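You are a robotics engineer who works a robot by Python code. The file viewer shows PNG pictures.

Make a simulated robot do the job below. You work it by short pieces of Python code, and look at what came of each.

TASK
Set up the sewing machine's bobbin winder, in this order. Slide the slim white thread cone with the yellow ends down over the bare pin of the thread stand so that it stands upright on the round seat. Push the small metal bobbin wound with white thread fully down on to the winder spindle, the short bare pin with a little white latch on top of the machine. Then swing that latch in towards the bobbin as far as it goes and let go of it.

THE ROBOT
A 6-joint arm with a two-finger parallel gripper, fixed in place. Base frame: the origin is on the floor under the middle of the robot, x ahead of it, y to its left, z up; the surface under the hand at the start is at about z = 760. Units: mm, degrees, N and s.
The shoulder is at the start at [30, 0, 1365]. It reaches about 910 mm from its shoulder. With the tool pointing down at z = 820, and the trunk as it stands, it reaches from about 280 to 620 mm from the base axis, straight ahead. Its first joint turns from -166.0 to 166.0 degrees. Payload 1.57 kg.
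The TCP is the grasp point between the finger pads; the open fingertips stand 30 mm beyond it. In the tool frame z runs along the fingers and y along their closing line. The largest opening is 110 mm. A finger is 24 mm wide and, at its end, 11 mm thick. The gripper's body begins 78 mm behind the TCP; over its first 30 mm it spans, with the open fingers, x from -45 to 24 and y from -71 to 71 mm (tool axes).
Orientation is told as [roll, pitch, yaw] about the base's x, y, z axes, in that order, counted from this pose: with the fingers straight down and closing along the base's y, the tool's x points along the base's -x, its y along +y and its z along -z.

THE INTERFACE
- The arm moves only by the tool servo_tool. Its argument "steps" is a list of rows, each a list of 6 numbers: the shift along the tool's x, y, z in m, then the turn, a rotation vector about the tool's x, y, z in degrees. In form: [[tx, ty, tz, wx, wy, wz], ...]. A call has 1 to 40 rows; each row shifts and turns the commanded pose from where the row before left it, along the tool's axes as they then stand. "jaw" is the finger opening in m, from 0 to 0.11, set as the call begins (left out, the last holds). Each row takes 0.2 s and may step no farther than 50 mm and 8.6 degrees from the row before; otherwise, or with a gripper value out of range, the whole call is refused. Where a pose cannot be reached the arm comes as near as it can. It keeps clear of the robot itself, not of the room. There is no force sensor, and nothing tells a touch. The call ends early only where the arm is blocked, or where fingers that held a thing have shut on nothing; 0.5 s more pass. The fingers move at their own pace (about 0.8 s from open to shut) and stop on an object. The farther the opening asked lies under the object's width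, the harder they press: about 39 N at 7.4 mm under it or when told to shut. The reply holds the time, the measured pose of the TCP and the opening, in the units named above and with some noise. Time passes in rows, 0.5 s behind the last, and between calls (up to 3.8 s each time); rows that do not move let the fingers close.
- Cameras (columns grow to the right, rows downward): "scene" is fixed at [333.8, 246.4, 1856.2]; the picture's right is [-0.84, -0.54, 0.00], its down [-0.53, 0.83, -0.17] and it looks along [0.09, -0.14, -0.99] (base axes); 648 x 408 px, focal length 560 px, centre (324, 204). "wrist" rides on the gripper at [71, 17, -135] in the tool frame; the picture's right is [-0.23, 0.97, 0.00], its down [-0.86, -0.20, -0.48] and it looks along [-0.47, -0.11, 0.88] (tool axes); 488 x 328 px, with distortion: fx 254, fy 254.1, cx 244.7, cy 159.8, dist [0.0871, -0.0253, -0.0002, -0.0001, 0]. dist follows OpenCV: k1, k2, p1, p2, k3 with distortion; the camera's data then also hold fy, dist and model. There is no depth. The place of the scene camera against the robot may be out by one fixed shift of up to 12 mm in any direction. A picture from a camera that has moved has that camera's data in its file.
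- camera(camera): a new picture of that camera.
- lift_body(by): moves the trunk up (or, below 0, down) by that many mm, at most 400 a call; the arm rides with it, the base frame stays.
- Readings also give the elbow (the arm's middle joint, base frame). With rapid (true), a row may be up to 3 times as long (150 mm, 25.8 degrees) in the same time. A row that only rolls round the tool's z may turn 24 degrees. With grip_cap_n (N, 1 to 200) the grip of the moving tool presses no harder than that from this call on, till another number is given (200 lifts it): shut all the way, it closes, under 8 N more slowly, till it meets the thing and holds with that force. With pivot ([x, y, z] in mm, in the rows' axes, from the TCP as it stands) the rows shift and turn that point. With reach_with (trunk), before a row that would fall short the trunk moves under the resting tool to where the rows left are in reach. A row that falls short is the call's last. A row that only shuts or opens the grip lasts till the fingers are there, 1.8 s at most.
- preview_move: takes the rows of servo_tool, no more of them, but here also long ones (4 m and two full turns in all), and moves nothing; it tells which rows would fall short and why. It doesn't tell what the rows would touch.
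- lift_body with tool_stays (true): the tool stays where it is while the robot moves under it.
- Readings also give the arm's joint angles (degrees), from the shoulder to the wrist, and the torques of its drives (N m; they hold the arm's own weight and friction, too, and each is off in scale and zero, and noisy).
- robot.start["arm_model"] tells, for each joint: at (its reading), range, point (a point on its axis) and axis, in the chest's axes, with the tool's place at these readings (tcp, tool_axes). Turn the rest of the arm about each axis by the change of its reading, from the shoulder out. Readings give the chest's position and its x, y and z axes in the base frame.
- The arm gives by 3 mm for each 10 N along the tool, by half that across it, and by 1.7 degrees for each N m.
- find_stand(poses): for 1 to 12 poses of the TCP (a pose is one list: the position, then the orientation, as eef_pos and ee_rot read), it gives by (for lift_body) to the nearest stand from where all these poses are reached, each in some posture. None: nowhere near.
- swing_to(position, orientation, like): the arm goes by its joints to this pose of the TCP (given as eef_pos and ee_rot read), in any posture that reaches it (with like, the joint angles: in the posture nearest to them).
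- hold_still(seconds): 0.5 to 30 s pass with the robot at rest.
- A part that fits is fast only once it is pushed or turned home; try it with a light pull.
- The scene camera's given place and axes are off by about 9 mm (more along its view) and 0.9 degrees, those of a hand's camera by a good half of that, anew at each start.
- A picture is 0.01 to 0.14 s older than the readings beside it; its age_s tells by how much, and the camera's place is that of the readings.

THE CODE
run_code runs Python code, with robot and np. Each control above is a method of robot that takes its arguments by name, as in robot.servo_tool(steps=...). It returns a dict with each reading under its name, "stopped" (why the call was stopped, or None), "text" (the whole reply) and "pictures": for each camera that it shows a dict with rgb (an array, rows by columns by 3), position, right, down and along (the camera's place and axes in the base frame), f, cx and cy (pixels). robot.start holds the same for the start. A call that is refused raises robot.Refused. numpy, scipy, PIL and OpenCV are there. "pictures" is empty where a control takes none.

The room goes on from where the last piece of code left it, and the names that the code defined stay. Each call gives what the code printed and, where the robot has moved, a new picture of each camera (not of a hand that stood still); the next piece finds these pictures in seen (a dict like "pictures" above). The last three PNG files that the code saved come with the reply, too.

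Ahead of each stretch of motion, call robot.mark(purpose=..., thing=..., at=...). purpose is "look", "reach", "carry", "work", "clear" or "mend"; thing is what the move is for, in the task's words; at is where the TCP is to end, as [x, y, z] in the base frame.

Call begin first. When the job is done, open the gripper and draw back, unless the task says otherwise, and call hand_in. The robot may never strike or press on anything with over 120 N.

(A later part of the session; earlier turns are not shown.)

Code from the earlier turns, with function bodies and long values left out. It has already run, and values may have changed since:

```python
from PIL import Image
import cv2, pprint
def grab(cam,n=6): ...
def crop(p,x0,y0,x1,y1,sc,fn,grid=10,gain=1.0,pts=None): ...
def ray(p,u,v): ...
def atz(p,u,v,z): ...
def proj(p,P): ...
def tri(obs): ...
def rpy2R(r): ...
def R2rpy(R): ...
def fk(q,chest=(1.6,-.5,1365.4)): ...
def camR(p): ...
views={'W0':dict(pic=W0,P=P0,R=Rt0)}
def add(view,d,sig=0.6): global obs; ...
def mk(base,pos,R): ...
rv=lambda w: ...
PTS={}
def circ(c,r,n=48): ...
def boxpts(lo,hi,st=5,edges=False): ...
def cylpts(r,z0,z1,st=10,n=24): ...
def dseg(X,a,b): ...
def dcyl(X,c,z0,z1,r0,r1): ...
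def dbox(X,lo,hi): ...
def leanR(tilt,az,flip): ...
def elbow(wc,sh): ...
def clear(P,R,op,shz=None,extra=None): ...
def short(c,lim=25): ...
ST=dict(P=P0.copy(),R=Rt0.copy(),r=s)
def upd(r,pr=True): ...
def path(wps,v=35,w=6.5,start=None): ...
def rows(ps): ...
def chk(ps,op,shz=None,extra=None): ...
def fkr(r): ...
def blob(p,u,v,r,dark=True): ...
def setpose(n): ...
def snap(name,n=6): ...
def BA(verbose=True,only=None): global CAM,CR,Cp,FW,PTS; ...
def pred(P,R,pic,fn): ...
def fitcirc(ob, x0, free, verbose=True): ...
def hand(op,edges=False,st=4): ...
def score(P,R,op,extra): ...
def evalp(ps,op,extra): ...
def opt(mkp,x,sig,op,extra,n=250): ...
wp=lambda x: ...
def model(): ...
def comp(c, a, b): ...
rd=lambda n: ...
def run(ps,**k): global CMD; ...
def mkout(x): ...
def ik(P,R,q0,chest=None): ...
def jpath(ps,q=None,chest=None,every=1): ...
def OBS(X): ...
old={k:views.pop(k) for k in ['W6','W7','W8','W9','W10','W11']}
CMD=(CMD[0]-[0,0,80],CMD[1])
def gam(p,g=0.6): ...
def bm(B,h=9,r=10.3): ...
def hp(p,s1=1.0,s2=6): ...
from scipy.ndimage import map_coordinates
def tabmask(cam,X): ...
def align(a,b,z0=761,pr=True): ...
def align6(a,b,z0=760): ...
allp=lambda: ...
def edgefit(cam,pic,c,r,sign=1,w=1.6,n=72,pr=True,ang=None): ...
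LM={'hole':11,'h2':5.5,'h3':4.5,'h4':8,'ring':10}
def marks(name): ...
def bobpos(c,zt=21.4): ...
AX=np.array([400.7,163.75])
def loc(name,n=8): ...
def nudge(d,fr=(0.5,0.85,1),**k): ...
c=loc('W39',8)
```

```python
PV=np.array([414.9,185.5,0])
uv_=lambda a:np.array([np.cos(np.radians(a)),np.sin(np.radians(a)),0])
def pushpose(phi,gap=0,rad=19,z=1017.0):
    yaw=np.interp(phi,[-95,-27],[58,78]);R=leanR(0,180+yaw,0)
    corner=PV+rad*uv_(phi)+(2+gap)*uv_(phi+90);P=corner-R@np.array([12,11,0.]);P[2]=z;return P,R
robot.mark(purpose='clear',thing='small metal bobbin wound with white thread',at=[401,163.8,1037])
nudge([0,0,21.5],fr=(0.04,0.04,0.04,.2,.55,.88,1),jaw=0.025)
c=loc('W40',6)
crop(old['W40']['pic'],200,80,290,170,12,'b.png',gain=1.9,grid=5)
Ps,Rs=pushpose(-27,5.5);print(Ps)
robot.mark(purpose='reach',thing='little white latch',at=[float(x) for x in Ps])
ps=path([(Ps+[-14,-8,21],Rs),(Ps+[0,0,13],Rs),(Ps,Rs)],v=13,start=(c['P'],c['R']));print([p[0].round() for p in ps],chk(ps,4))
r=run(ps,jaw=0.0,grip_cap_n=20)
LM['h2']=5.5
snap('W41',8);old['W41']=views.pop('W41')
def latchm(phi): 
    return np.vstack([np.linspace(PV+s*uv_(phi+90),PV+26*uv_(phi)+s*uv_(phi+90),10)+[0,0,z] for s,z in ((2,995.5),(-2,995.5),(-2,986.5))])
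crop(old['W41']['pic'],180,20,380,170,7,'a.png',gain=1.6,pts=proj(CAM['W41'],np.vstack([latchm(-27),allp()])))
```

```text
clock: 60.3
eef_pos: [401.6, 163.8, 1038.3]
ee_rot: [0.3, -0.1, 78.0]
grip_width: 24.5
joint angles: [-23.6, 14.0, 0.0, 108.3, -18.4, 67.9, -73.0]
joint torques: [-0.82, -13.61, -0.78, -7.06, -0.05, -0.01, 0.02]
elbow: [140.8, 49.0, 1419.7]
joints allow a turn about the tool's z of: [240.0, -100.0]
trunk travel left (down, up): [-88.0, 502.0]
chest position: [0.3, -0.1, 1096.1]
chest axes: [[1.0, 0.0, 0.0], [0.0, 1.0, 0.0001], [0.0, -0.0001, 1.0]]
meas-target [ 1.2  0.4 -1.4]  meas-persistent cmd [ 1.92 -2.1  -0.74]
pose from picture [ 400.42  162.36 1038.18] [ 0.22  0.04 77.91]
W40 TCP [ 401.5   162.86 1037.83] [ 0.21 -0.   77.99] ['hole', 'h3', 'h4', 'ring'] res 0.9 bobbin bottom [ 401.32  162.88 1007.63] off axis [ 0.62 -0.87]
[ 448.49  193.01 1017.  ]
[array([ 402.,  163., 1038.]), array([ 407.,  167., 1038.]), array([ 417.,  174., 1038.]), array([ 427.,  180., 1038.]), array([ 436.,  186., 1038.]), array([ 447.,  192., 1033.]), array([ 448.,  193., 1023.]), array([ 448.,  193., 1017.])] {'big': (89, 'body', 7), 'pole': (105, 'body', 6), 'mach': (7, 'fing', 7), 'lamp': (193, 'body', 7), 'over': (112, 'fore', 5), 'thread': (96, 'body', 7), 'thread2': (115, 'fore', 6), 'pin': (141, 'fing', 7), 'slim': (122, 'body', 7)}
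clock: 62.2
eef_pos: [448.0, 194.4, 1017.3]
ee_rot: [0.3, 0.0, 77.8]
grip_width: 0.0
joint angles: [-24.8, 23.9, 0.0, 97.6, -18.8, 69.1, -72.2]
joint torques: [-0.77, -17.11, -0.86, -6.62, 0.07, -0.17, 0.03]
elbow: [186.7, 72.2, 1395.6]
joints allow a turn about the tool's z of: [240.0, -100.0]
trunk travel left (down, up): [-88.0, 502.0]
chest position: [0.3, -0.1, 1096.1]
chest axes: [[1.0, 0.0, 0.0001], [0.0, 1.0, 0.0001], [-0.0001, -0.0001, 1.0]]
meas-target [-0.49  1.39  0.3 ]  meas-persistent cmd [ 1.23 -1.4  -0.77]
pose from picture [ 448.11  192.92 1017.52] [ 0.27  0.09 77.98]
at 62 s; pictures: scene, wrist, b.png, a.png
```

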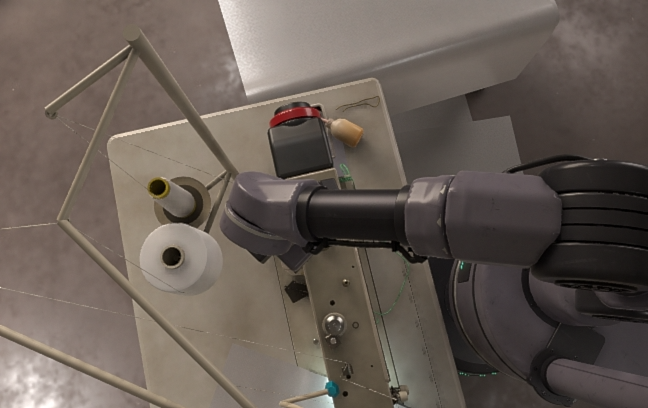

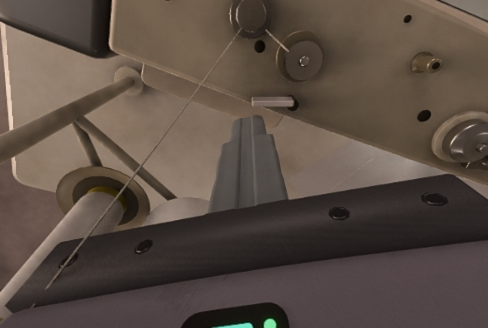

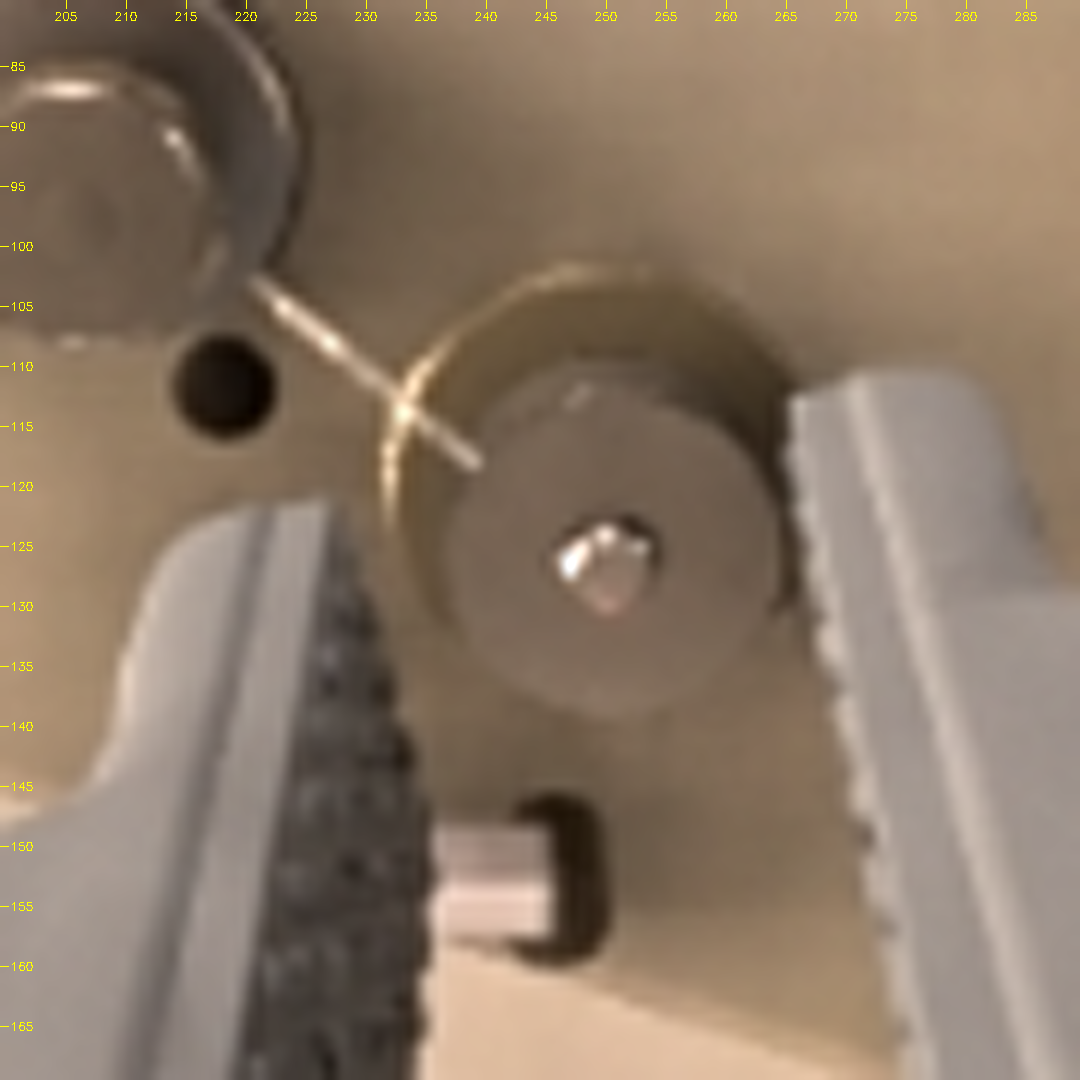

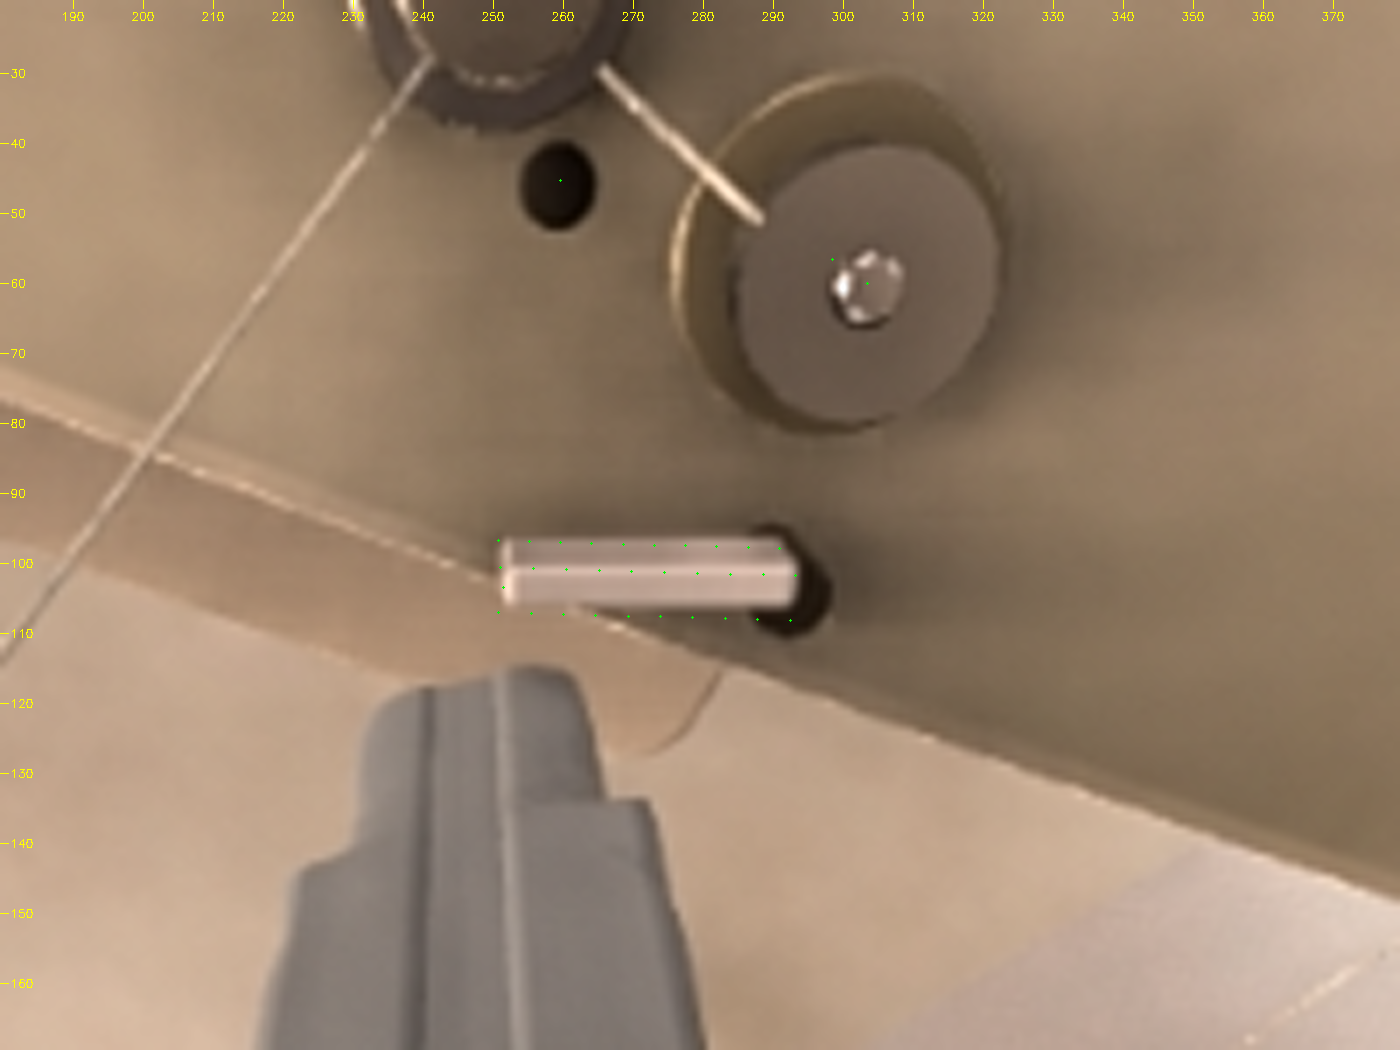

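```python
LM={'hole':12,'h2':8,'h3':6.5,'h4':9.5}
def marks(name):
    p=views[name]['pic'];d={}
    for k,r in list(LM.items())+[('nip',4.5)]:
        u=proj(CAM[name],PTS[k])[0]
        if r+3<u[0]<485-r and r+3<u[1]<(246-0.158*u[0]-r-1) and not (215-r<u[0]<280+r and u[1]>113-r):
            b=blob(p,*u,r);d[k]=(b[0],b[1],0.15 if k!='nip' else 0.8)
    return d
def latchang(cam,pic):
    g=pic['rgb'];g=g[...,0]*1.0+g[...,2]*0.5;A=np.arange(-125,-10,0.5);sc=[]
    for a in A:
        def smp(s):
            uv=proj(cam,np.array([PV+r*uv_(a)+s*uv_(a+90)+[0,0,995] for r in np.linspace(5,24,16)]));return map_coordinates(g,[uv[:,1],uv[:,0]],order=1)
        sc.append(np.mean([np.sort(smp(s))[:12].mean() for s in (-1.2,-.4,.4,1.2)]))
    return A[int(np.argmax(sc))]
print('latch angle',latchang(CAM['W41'],old['W41']['pic']))
c=loc('W41b',6)
robot.mark(purpose='work',thing='little white latch',at=[float(x) for x in pushpose(-90)[0]])
ps=[(c['P'],c['R']),pushpose(-27,2.5),pushpose(-28,-0.3),pushpose(-36,-0.7),pushpose(-44,-1),pushpose(-52,-1)]
run(ps)
c=loc('W42',6);print('vision-target',c['P']-ps[-1][0],'latch angle',latchang(c,old['W42']['pic']))
crop(old['W42']['pic'],200,30,340,150,9,'a.png',gain=1.6)
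```

```text
latch angle -30.0
pose from picture [ 448.11  192.92 1017.52] [ 0.27  0.09 77.98]
W41b TCP [ 447.99  193.43 1016.43] [ 0.28 -0.01 77.8 ] ['h2', 'h3', 'h4', 'nip'] res 1.3 bobbin bottom [447.77 193.46 986.23] off axis [47.07 29.71]
clock: 63.6
eef_pos: [442.6, 177.4, 1017.8]
ee_rot: [-0.3, -0.1, 70.7]
grip_width: 0.0
joint angles: [-23.4, 21.8, 0.0, 100.9, -18.4, 66.9, -65.5]
joint torques: [-0.81, -16.96, -0.89, -6.49, 0.06, -0.13, -0.02]
elbow: [179.2, 65.0, 1399.6]
joints allow a turn about the tool's z of: [230.0, -100.0]
trunk travel left (down, up): [-88.0, 502.0]
chest position: [0.3, 0.0, 1096.1]
chest axes: [[1.0, 0.0, 0.0], [0.0, 1.0, 0.0], [0.0, 0.0, 1.0]]
meas-target [ 0.86 -1.42  0.8 ]  meas-persistent cmd [ 2.11 -3.8  -0.84]
pose from picture [ 442.32  176.98 1016.39] [-0.3   0.   70.67]
W42 TCP [ 442.16  177.73 1016.72] [-0.36 -0.07 70.7 ] ['hole', 'h2', 'h3', 'h4', 'nip'] res 2.1 bobbin bottom [442.28 177.7  986.52] off axis [41.58 13.95]
vision-target [ 0.42 -1.09 -0.28] latch angle -52.0
at 64 s; pictures: scene, wrist, a.png
```

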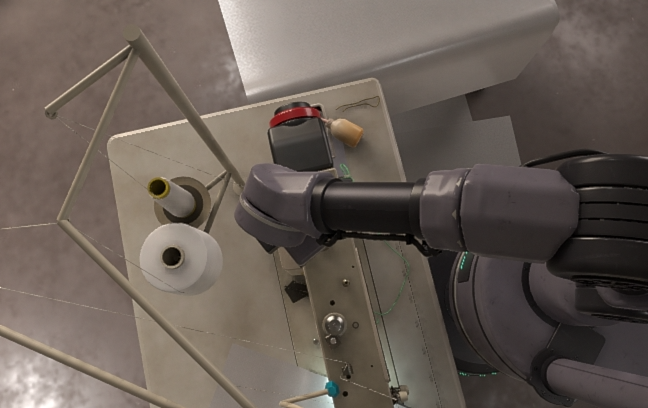

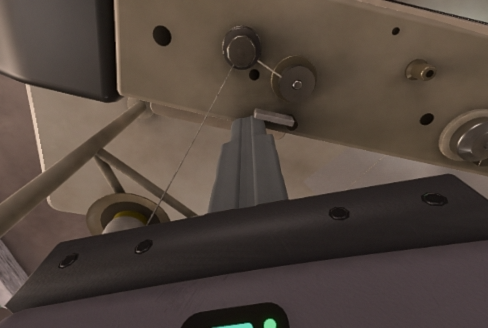

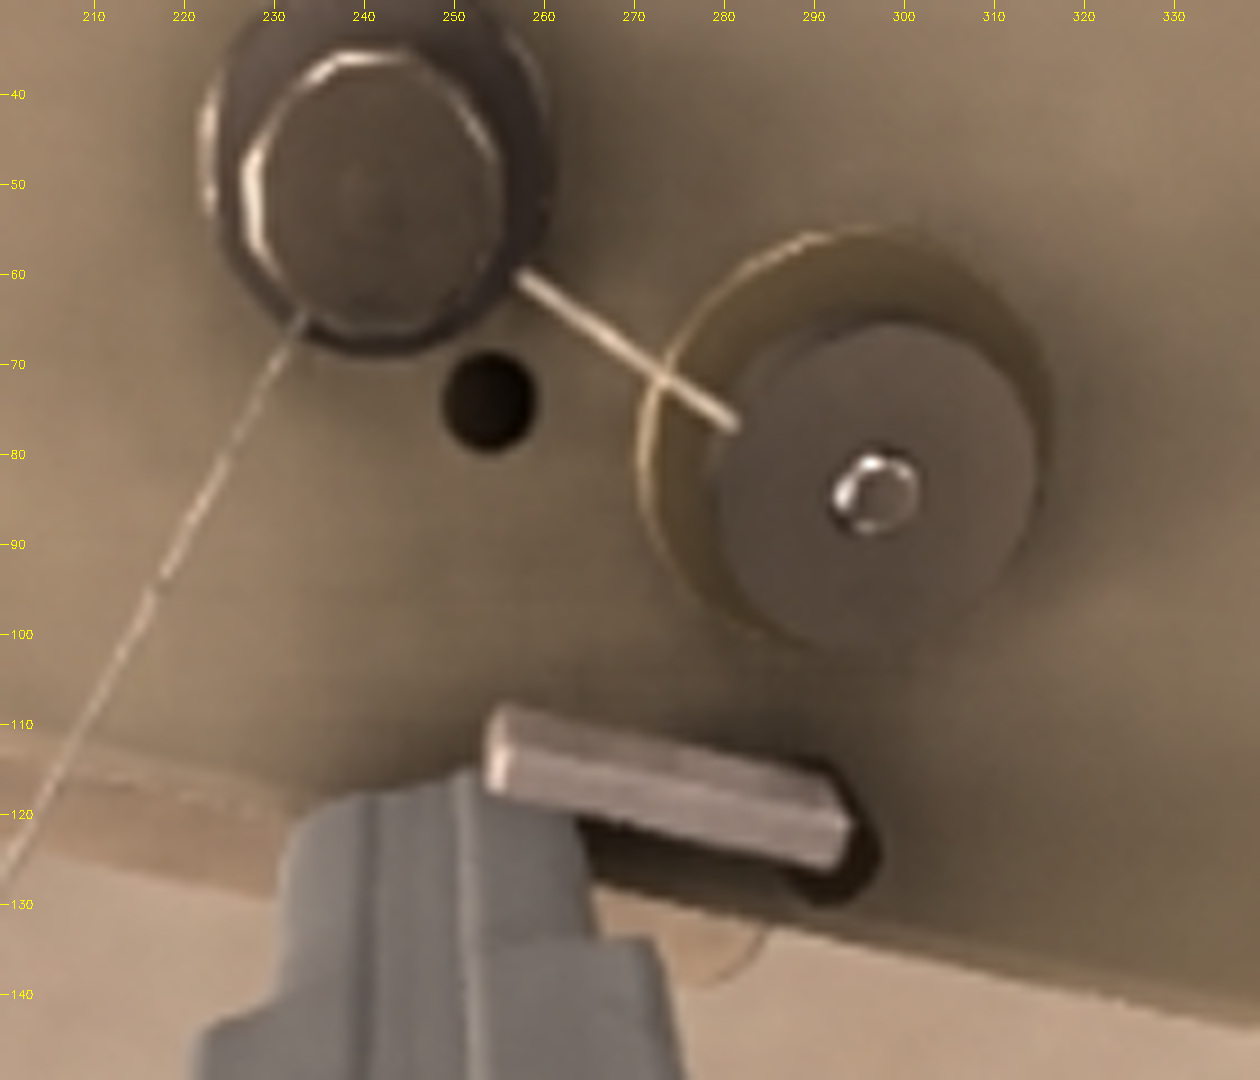

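```python
last=pushpose(-52,-1);prev=-52
for i,phi in enumerate((-66,-79,-91)):
    ps=[last,pushpose((phi+prev)/2,-1.5,18.3),pushpose(phi,-1.8,18)];last=ps[-1];prev=phi
    r=run(ps);n='W43_%d'%i
    c=loc(n,5);a=latchang(c,old[n]['pic']);print('>>> aim',phi,'latch',a,'vision-target',c['P']-last[0])
    crop(old[n]['pic'],200,50,340,170,8,'abc'[i]+'.png',gain=1.6)
    if a>phi+4 or r['stopped'] or abs(r['joint torques'][5])>0.8 or abs(r['joint torques'][4])>0.8: break
```

```text
clock: 64.4
eef_pos: [437.6, 175.5, 1017.1]
ee_rot: [-0.4, -0.2, 66.7]
grip_width: 0.0
joint angles: [-23.3, 21.0, 0.0, 102.2, -18.3, 66.2, -61.3]
joint torques: [-0.54, -16.38, -0.7, -6.86, -0.03, -0.04, -0.01]
elbow: [175.3, 64.9, 1402.3]
joints allow a turn about the tool's z of: [230.0, -110.0]
trunk travel left (down, up): [-88.0, 502.0]
chest position: [0.2, 0.0, 1096.1]
chest axes: [[1.0, 0.0, 0.0001], [0.0, 1.0, 0.0], [-0.0001, 0.0, 1.0]]
meas-target [ 0.33 -0.26  0.1 ]  meas-persistent cmd [ 1.58 -2.66 -1.53]
pose from picture [ 437.63  174.87 1016.24] [-0.44 -0.09 66.74]
W43_0 TCP [ 437.62  175.   1016.7 ] [-0.49 -0.13 66.72] ['hole', 'h2', 'h3', 'h4', 'nip'] res 1.6 bobbin bottom [437.81 174.97 986.5 ] off axis [37.11 11.22]
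>>> aim -66 latch -72.0 vision-target [ 0.34 -0.76 -0.3 ]
clock: 65.0
eef_pos: [435.0, 172.7, 1016.3]
ee_rot: [-0.2, 0.2, 62.7]
grip_width: 0.0
joint angles: [-23.3, 20.6, 0.0, 102.7, -18.4, 66.4, -57.4]
joint torques: [-0.23, -16.55, -0.83, -5.37, -0.04, 0.54, -0.05]
elbow: [173.9, 60.0, 1402.4]
joints allow a turn about the tool's z of: [230.0, -110.0]
trunk travel left (down, up): [-88.0, 502.0]
chest position: [0.4, 0.5, 1097.0]
chest axes: [[1.0, 0.0, -0.0006], [0.0, 1.0, -0.0003], [0.0006, 0.0003, 1.0]]
meas-target [ 1.19 -0.79 -0.7 ]  meas-persistent cmd [ 2.45 -3.19 -2.33]
pose from picture [ 434.83  172.29 1016.77] [-0.32  0.1  62.75]
W43_1 TCP [ 435.32  173.23 1016.83] [-0.33  0.16 62.8 ] ['hole', 'h2', 'h3', 'h4', 'nip'] res 1.6 bobbin bottom [435.37 173.09 986.64] off axis [34.67  9.34]
>>> aim -79 latch -76.0 vision-target [ 1.51 -0.26 -0.17]
clock: 65.7
eef_pos: [433.7, 172.6, 1016.6]
ee_rot: [-0.2, -0.2, 59.4]
grip_width: 0.0
joint angles: [-23.1, 20.2, 0.0, 103.3, -18.0, 65.9, -54.1]
joint torques: [-2.64, -13.79, -0.69, -1.94, 0.9, 2.13, 0.06]
elbow: [169.7, 61.8, 1405.6]
joints allow a turn about the tool's z of: [220.0, -110.0]
trunk travel left (down, up): [-88.0, 502.0]
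chest position: [1.2, 0.0, 1094.7]
chest axes: [[1.0, 0.0, -0.0012], [0.0, 1.0, 0.0001], [0.0012, -0.0001, 1.0]]
meas-target [ 3.32  0.43 -0.4 ]  meas-persistent cmd [ 4.58 -1.97 -2.02]
pose from picture [ 434.57  170.64 1015.85] [-0.14 -0.09 59.45]
W43_2 TCP [ 434.2   171.88 1016.88] [-0.27 -0.11 59.41] ['hole', 'h2', 'h3', 'h4', 'nip'] res 1.7 bobbin bottom [434.29 171.88 986.68] off axis [33.59  8.13]
>>> aim -91 latch -76.0 vision-target [ 3.82 -0.29 -0.12]
at 66 s; pictures: scene, wrist, a.png, b.png, c.png
```

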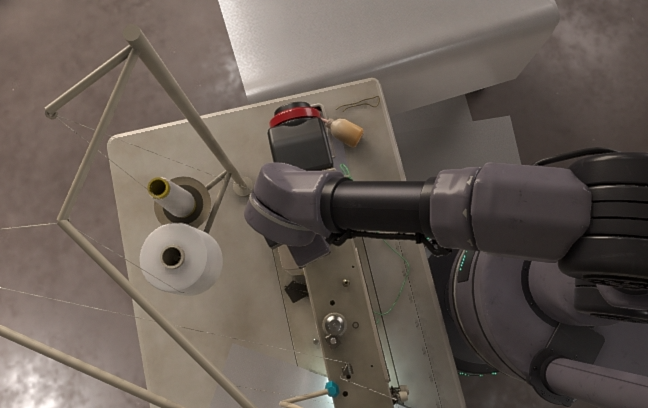

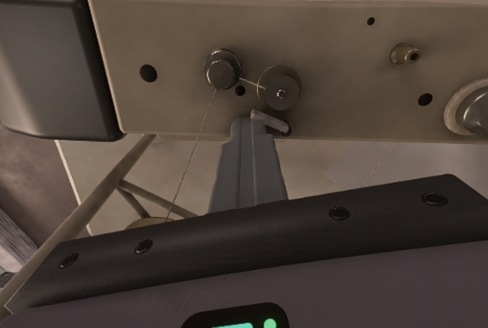

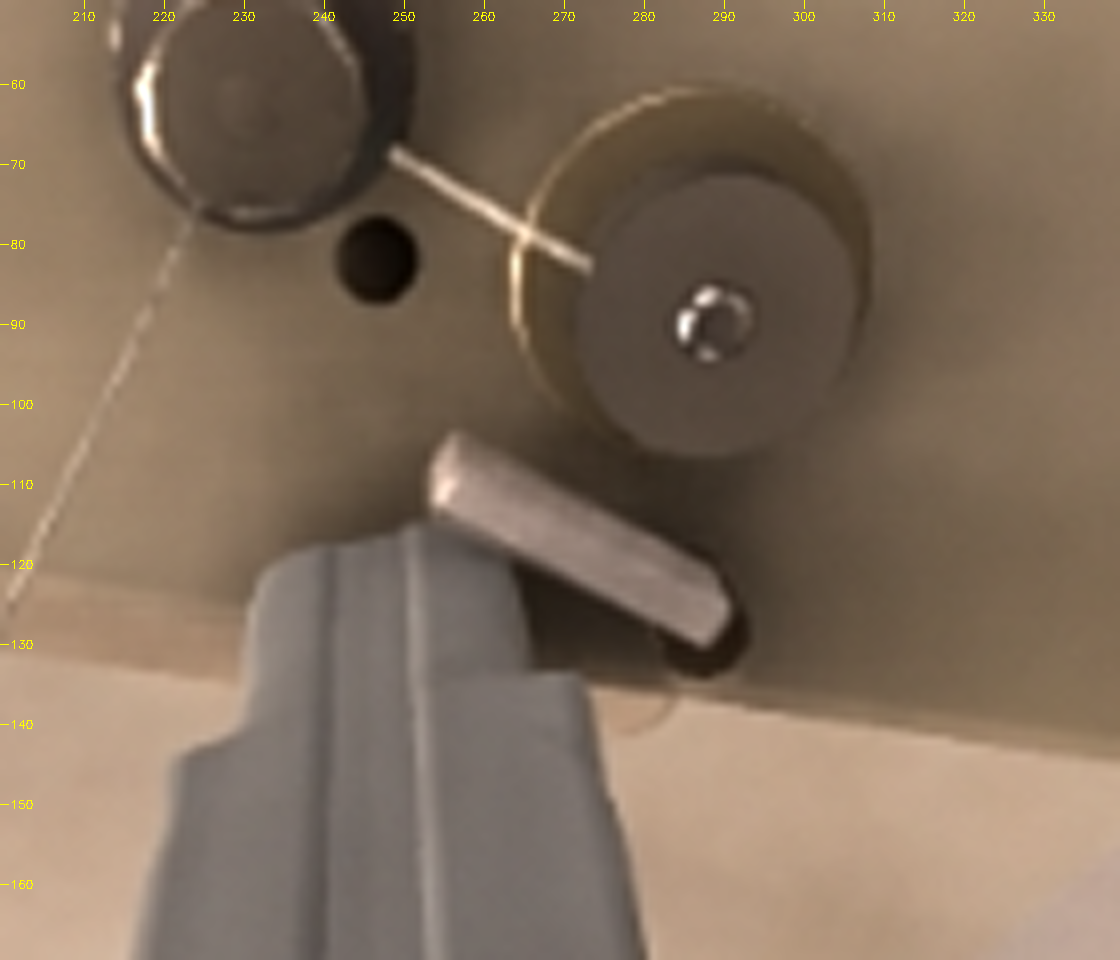

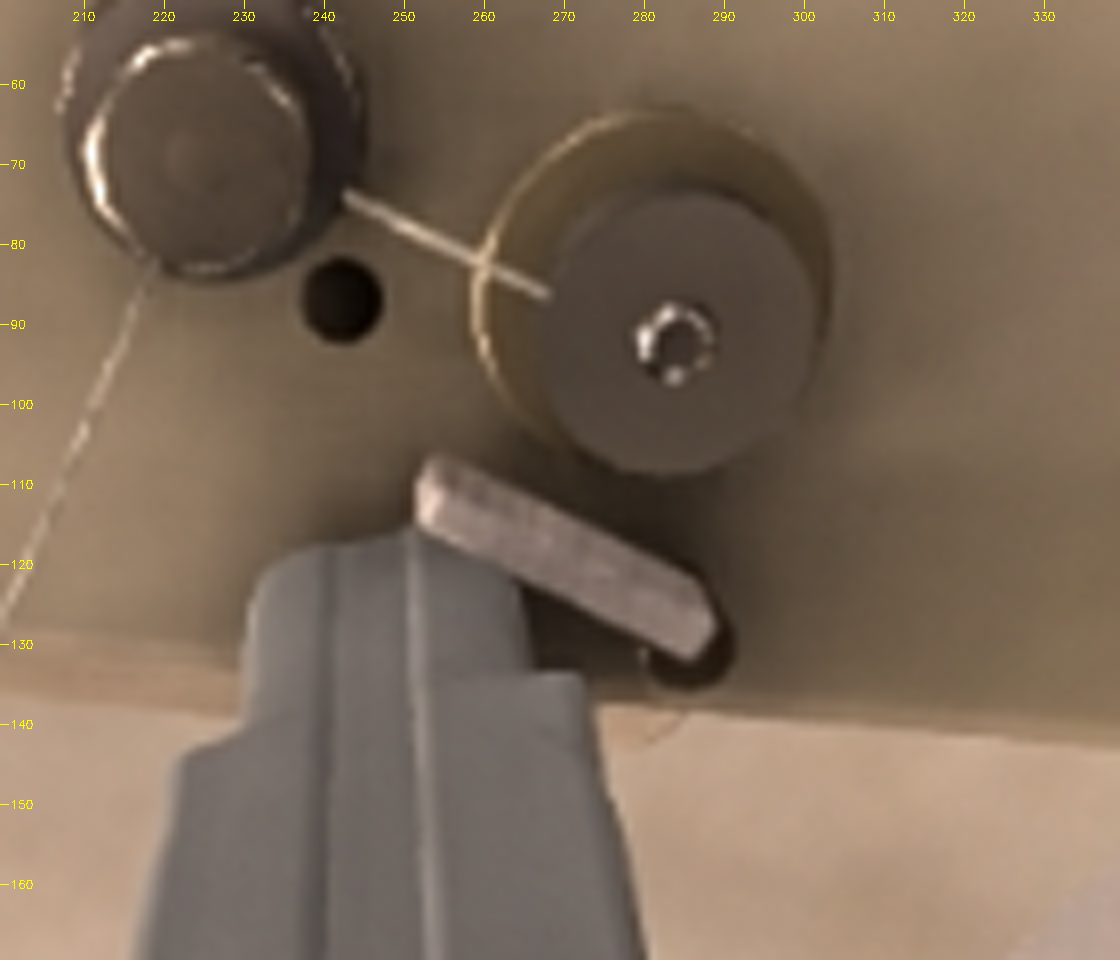

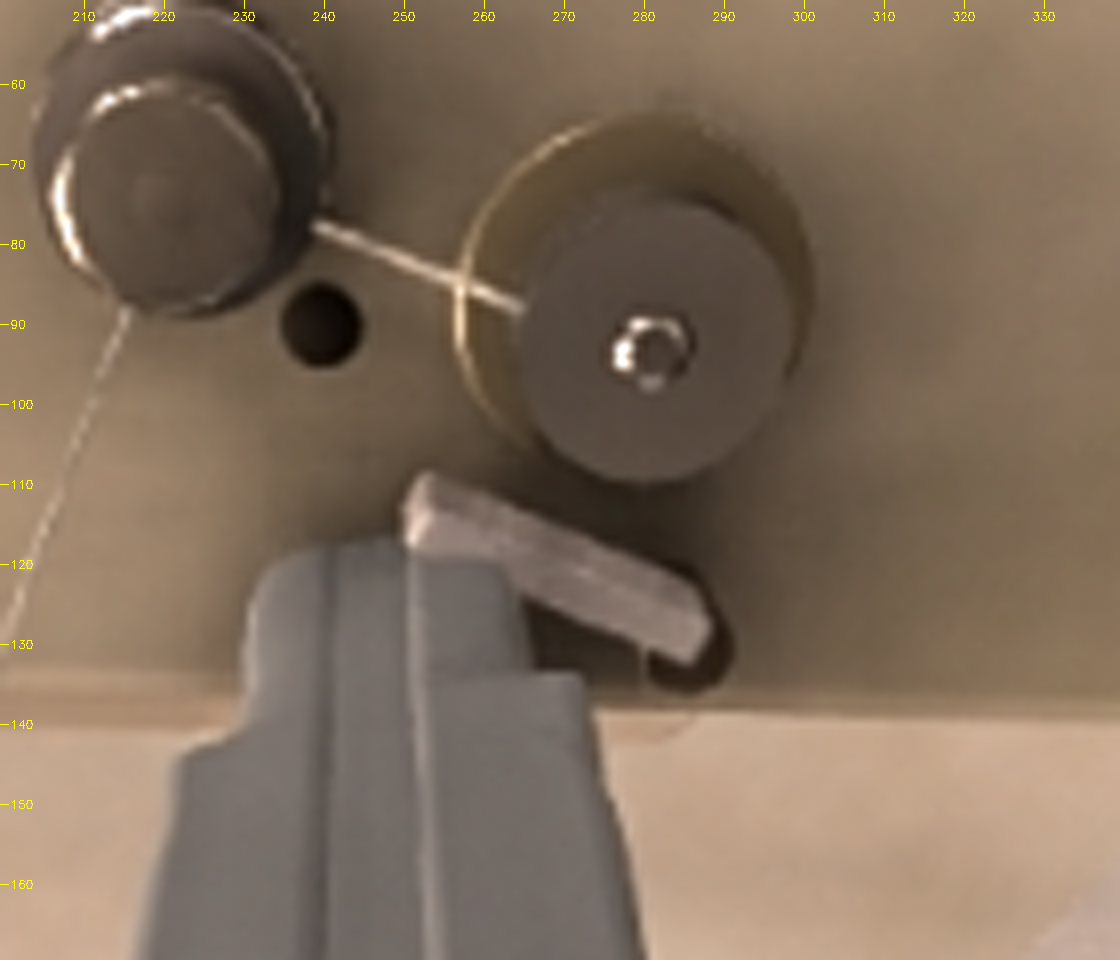

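```python
robot.mark(purpose='clear',thing='little white latch',at=[442,172,1120])
P,R=last
ps=[last]+[(P+np.array(d),R) for d in [(4,1,0),(9,2,2),(11.5,2,14),(12,1,42),(12,0,72),(12,0,95),(12,0,103)]]
print(chk(ps[3:],4))
run(ps[:5]);run(ps[4:],jaw=0.06)
snap('W44',10);old['W44']=views.pop('W44');p=old['W44']['pic']
print('latch',latchang(CAM['W44'],p))
crop(p,200,10,330,130,9,'a.png',gain=1.5,pts=proj(CAM['W44'],latchm(-76)[:20:3]))
crop(old['W44']['sc'],90,80,420,408,4,'b.png',gain=1.2,grid=0)
```

```text
{'big': (112, 'body', 0), 'pole': (101, 'body', 1), 'mach': (21, 'fing', 0), 'lamp': (208, 'body', 0), 'over': (97, 'fore', 4), 'thread': (105, 'body', 0), 'thread2': (133, 'fore', 0), 'pin': (156, 'fing', 0), 'slim': (142, 'body', 0)}
clock: 67.0
eef_pos: [442.4, 173.4, 1058.6]
ee_rot: [-0.2, -0.2, 59.4]
grip_width: 0.0
joint angles: [-22.8, 18.8, 0.0, 97.3, -21.1, 75.1, -57.5]
joint torques: [-0.33, -15.91, -0.84, -7.53, -0.09, -0.03, -0.02]
elbow: [161.1, 54.3, 1410.5]
joints allow a turn about the tool's z of: [230.0, -110.0]
trunk travel left (down, up): [-88.0, 502.0]
chest position: [0.6, 0.4, 1095.6]
chest axes: [[1.0, 0.0, -0.0003], [0.0, 1.0, -0.0001], [0.0003, 0.0001, 1.0]]
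meas-target [ 0.02  0.23 -0.4 ]  meas-persistent cmd [ 1.34 -2.18 -2.04]
clock: 67.9
eef_pos: [445.0, 172.7, 1121.5]
ee_rot: [-0.1, 0.0, 59.1]
grip_width: 59.7
joint angles: [-22.7, 16.7, 0.0, 88.8, -26.2, 88.7, -62.4]
joint torques: [0.27, -15.36, -0.78, -7.66, -0.08, -0.06, -0.03]
elbow: [151.9, 55.8, 1414.5]
joints allow a turn about the tool's z of: [230.0, -110.0]
trunk travel left (down, up): [-88.0, 502.0]
chest position: [0.3, 0.3, 1095.6]
chest axes: [[1.0, 0.0, 0.0], [0.0, 1.0, 0.0], [0.0, 0.0, 1.0]]
meas-target [2.62 0.53 1.5 ]  meas-persistent cmd [ 4.03 -1.92 -0.14]
pose from picture [ 444.08  172.58 1122.02] [-0.11  0.17 59.13]
latch -72.0
at 68 s; pictures: scene, wrist, a.png, b.png
```

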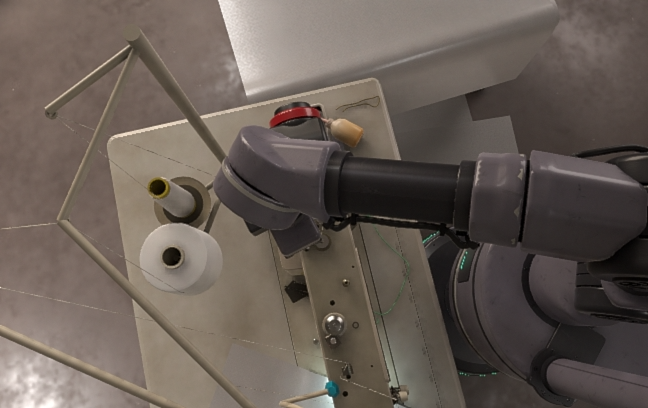

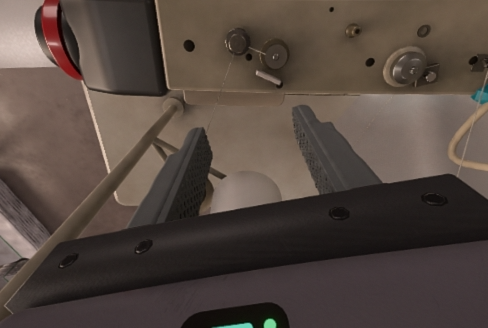

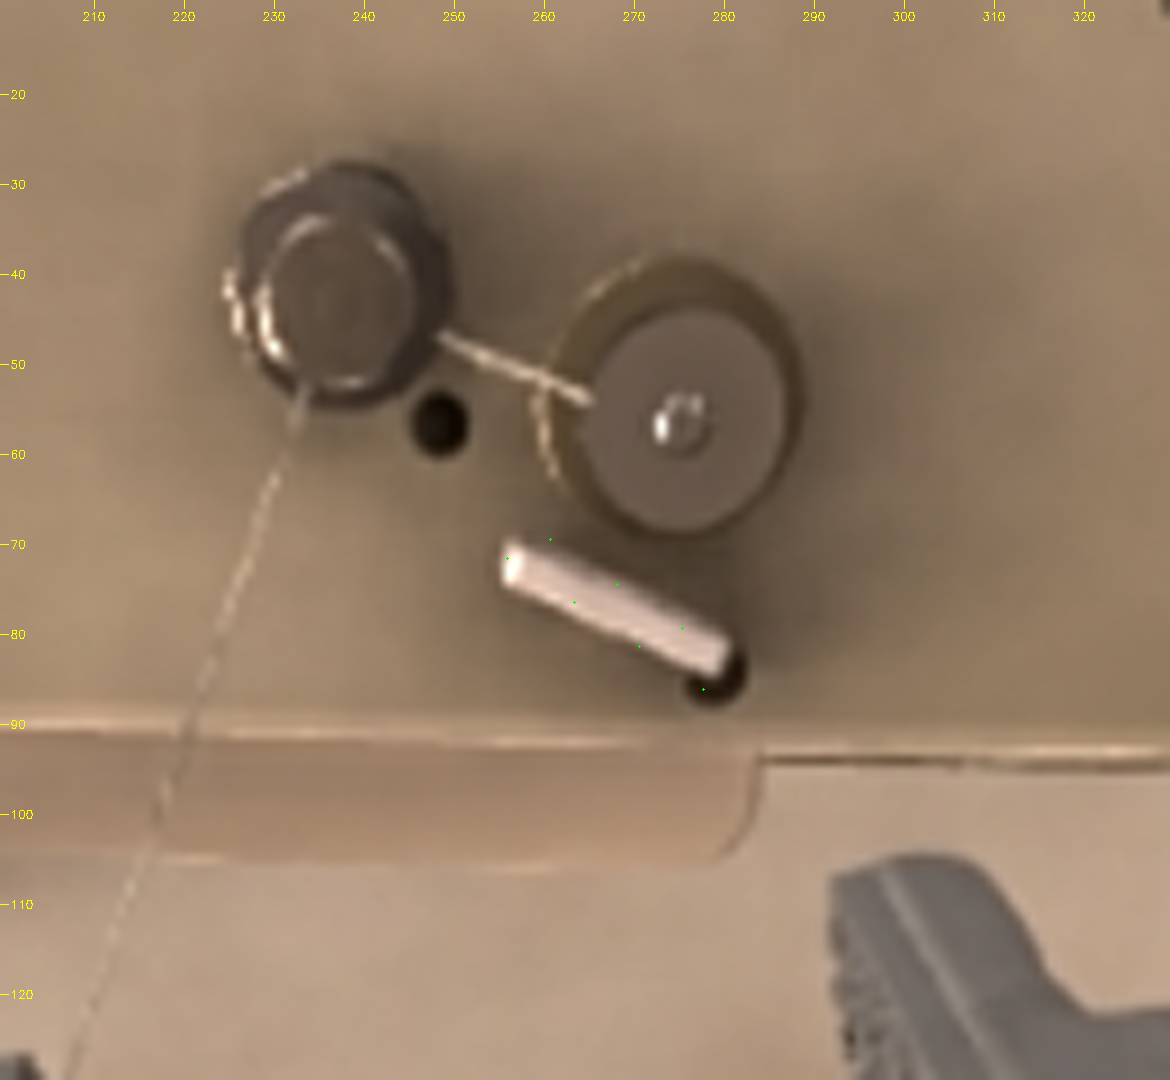

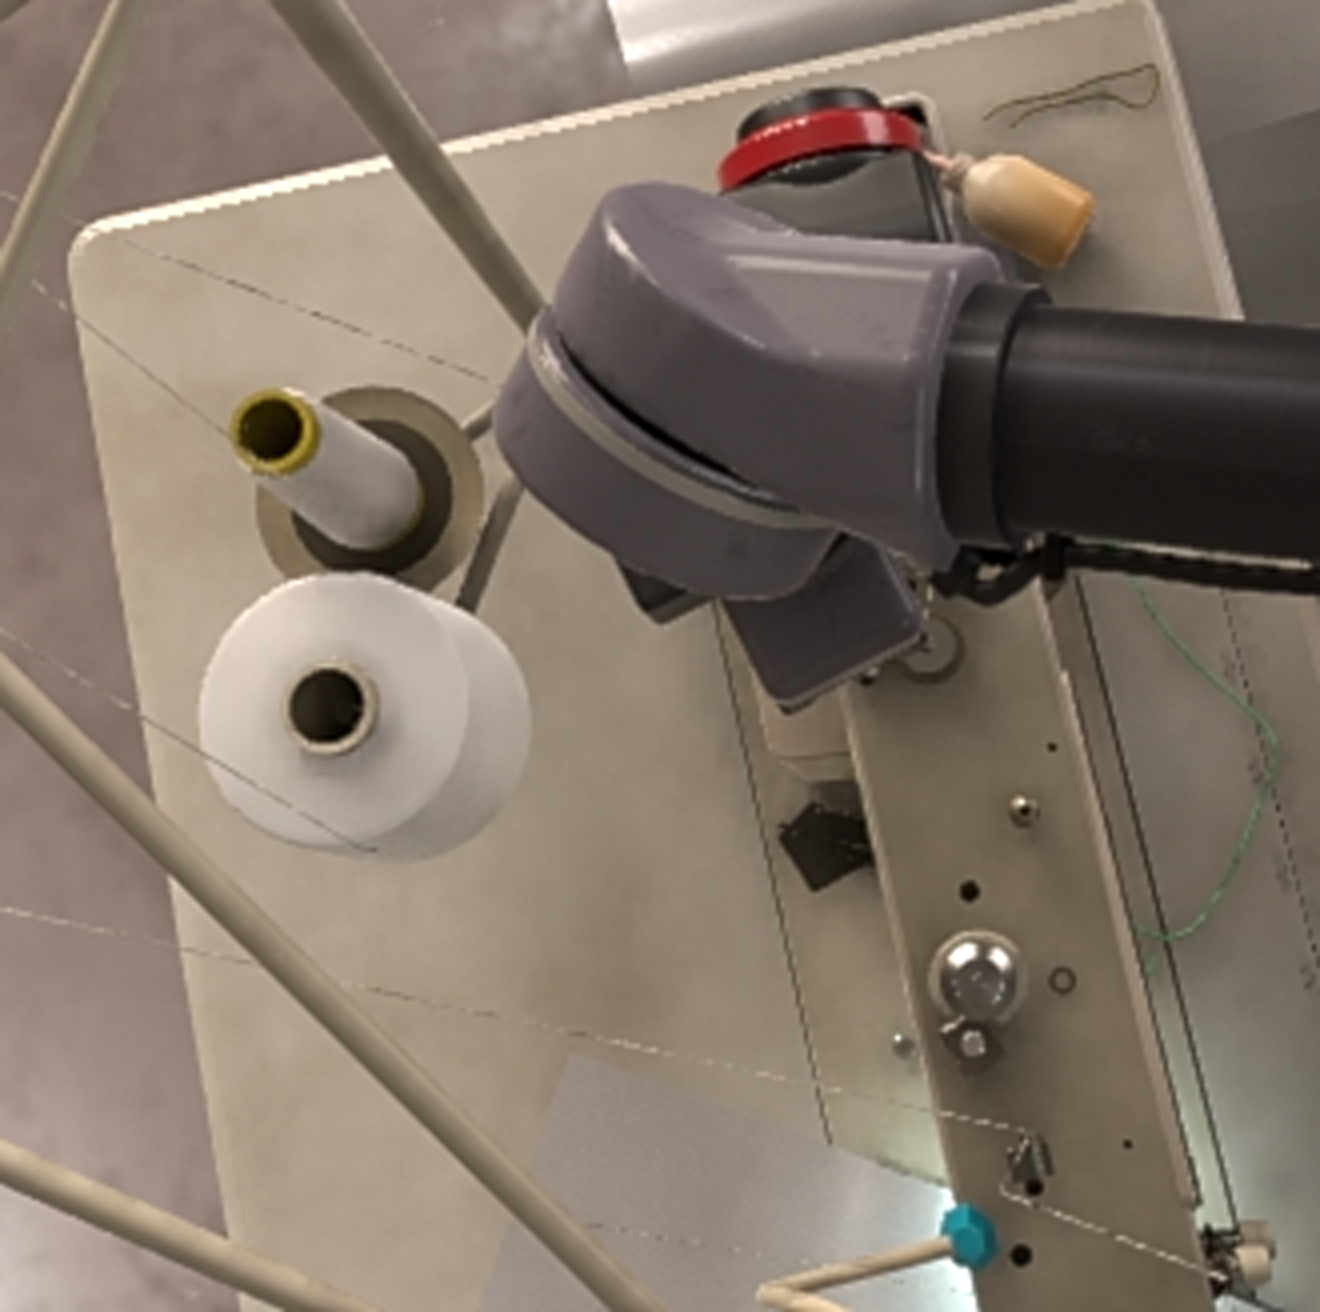

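```python
def edgeang(n,a0,rr):
    cam=CAM[n];g=old[n]['pic']['rgb'];g=g[...,0]+g[...,2];pts=[]
    for r in rr:
        ss=np.linspace(-0.5,4.5,101);X=np.array([PV+r*uv_(a0)+s_*uv_(a0+90)+[0,0,995] for s_ in ss]);uv=proj(cam,X)
        pr=map_coordinates(g,[uv[:,1],uv[:,0]],order=3);pts.append((r,ss[np.gradient(pr).argmin()]))
    pts=np.array(pts);k=np.polyfit(pts[:,0],pts[:,1],1)
    print(n,'angle',round(a0+np.degrees(np.arctan(k[0])),1),'rms',(np.polyval(k,pts[:,0])-pts[:,1]).std().round(2))
edgeang('W41b',-28,np.linspace(4,16,40));edgeang('W43_0',-72,np.linspace(4,16,40));edgeang('W43_1',-74,np.linspace(4,15,40));edgeang('W43_2',-74,np.linspace(4,14,40));edgeang('W44',-74,np.linspace(4,16,40));edgeang('W44',-74,np.linspace(4,23,60))
def top(n):
    gx,gy=np.meshgrid(np.arange(380,445,.1),np.arange(195,135,-.1));X=np.stack([gx.ravel(),gy.ravel(),0*gx.ravel()+994.5],1);uv=proj(CAM[n],X).astype(np.float32)
    return cv2.remap(np.clip(old[n]['pic']['rgb']*1.6,0,255).astype(np.uint8),uv[:,0].reshape(gx.shape),uv[:,1].reshape(gx.shape),cv2.INTER_CUBIC)
Image.fromarray(np.hstack([top('W43_1'),top('W43_2'),top('W44')])).save('a.png')
```

```text
W41b angle -21.3 rms 0.54
W43_0 angle -64.1 rms 0.04
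W43_1 angle -66.9 rms 0.06
W43_2 angle -67.0 rms 0.1
W44 angle -66.3 rms 0.13
W44 angle -67.0 rms 0.12
at 68 s; pictures: a.png
```

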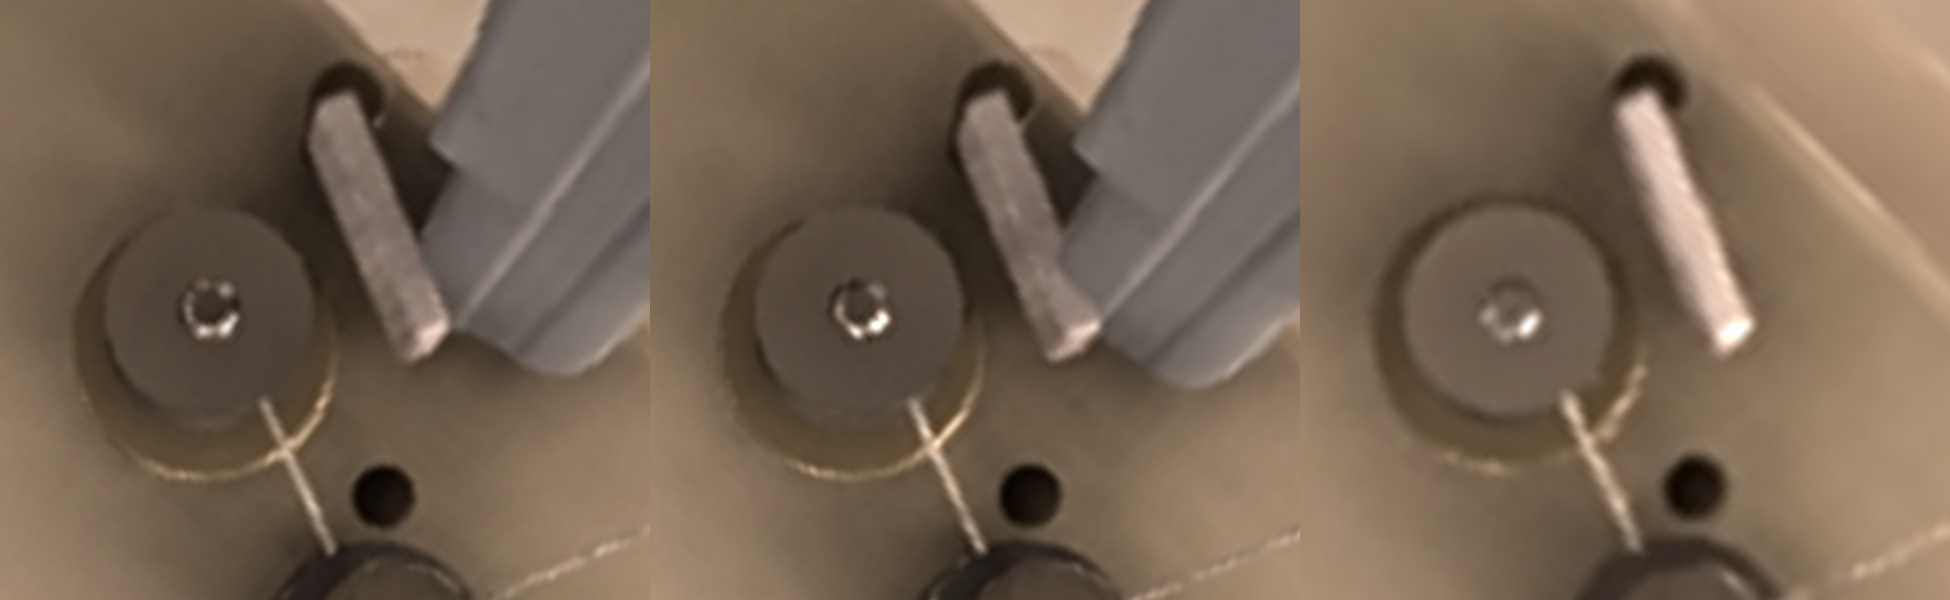

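Request:
hand_in()

```text
Handed in.
```

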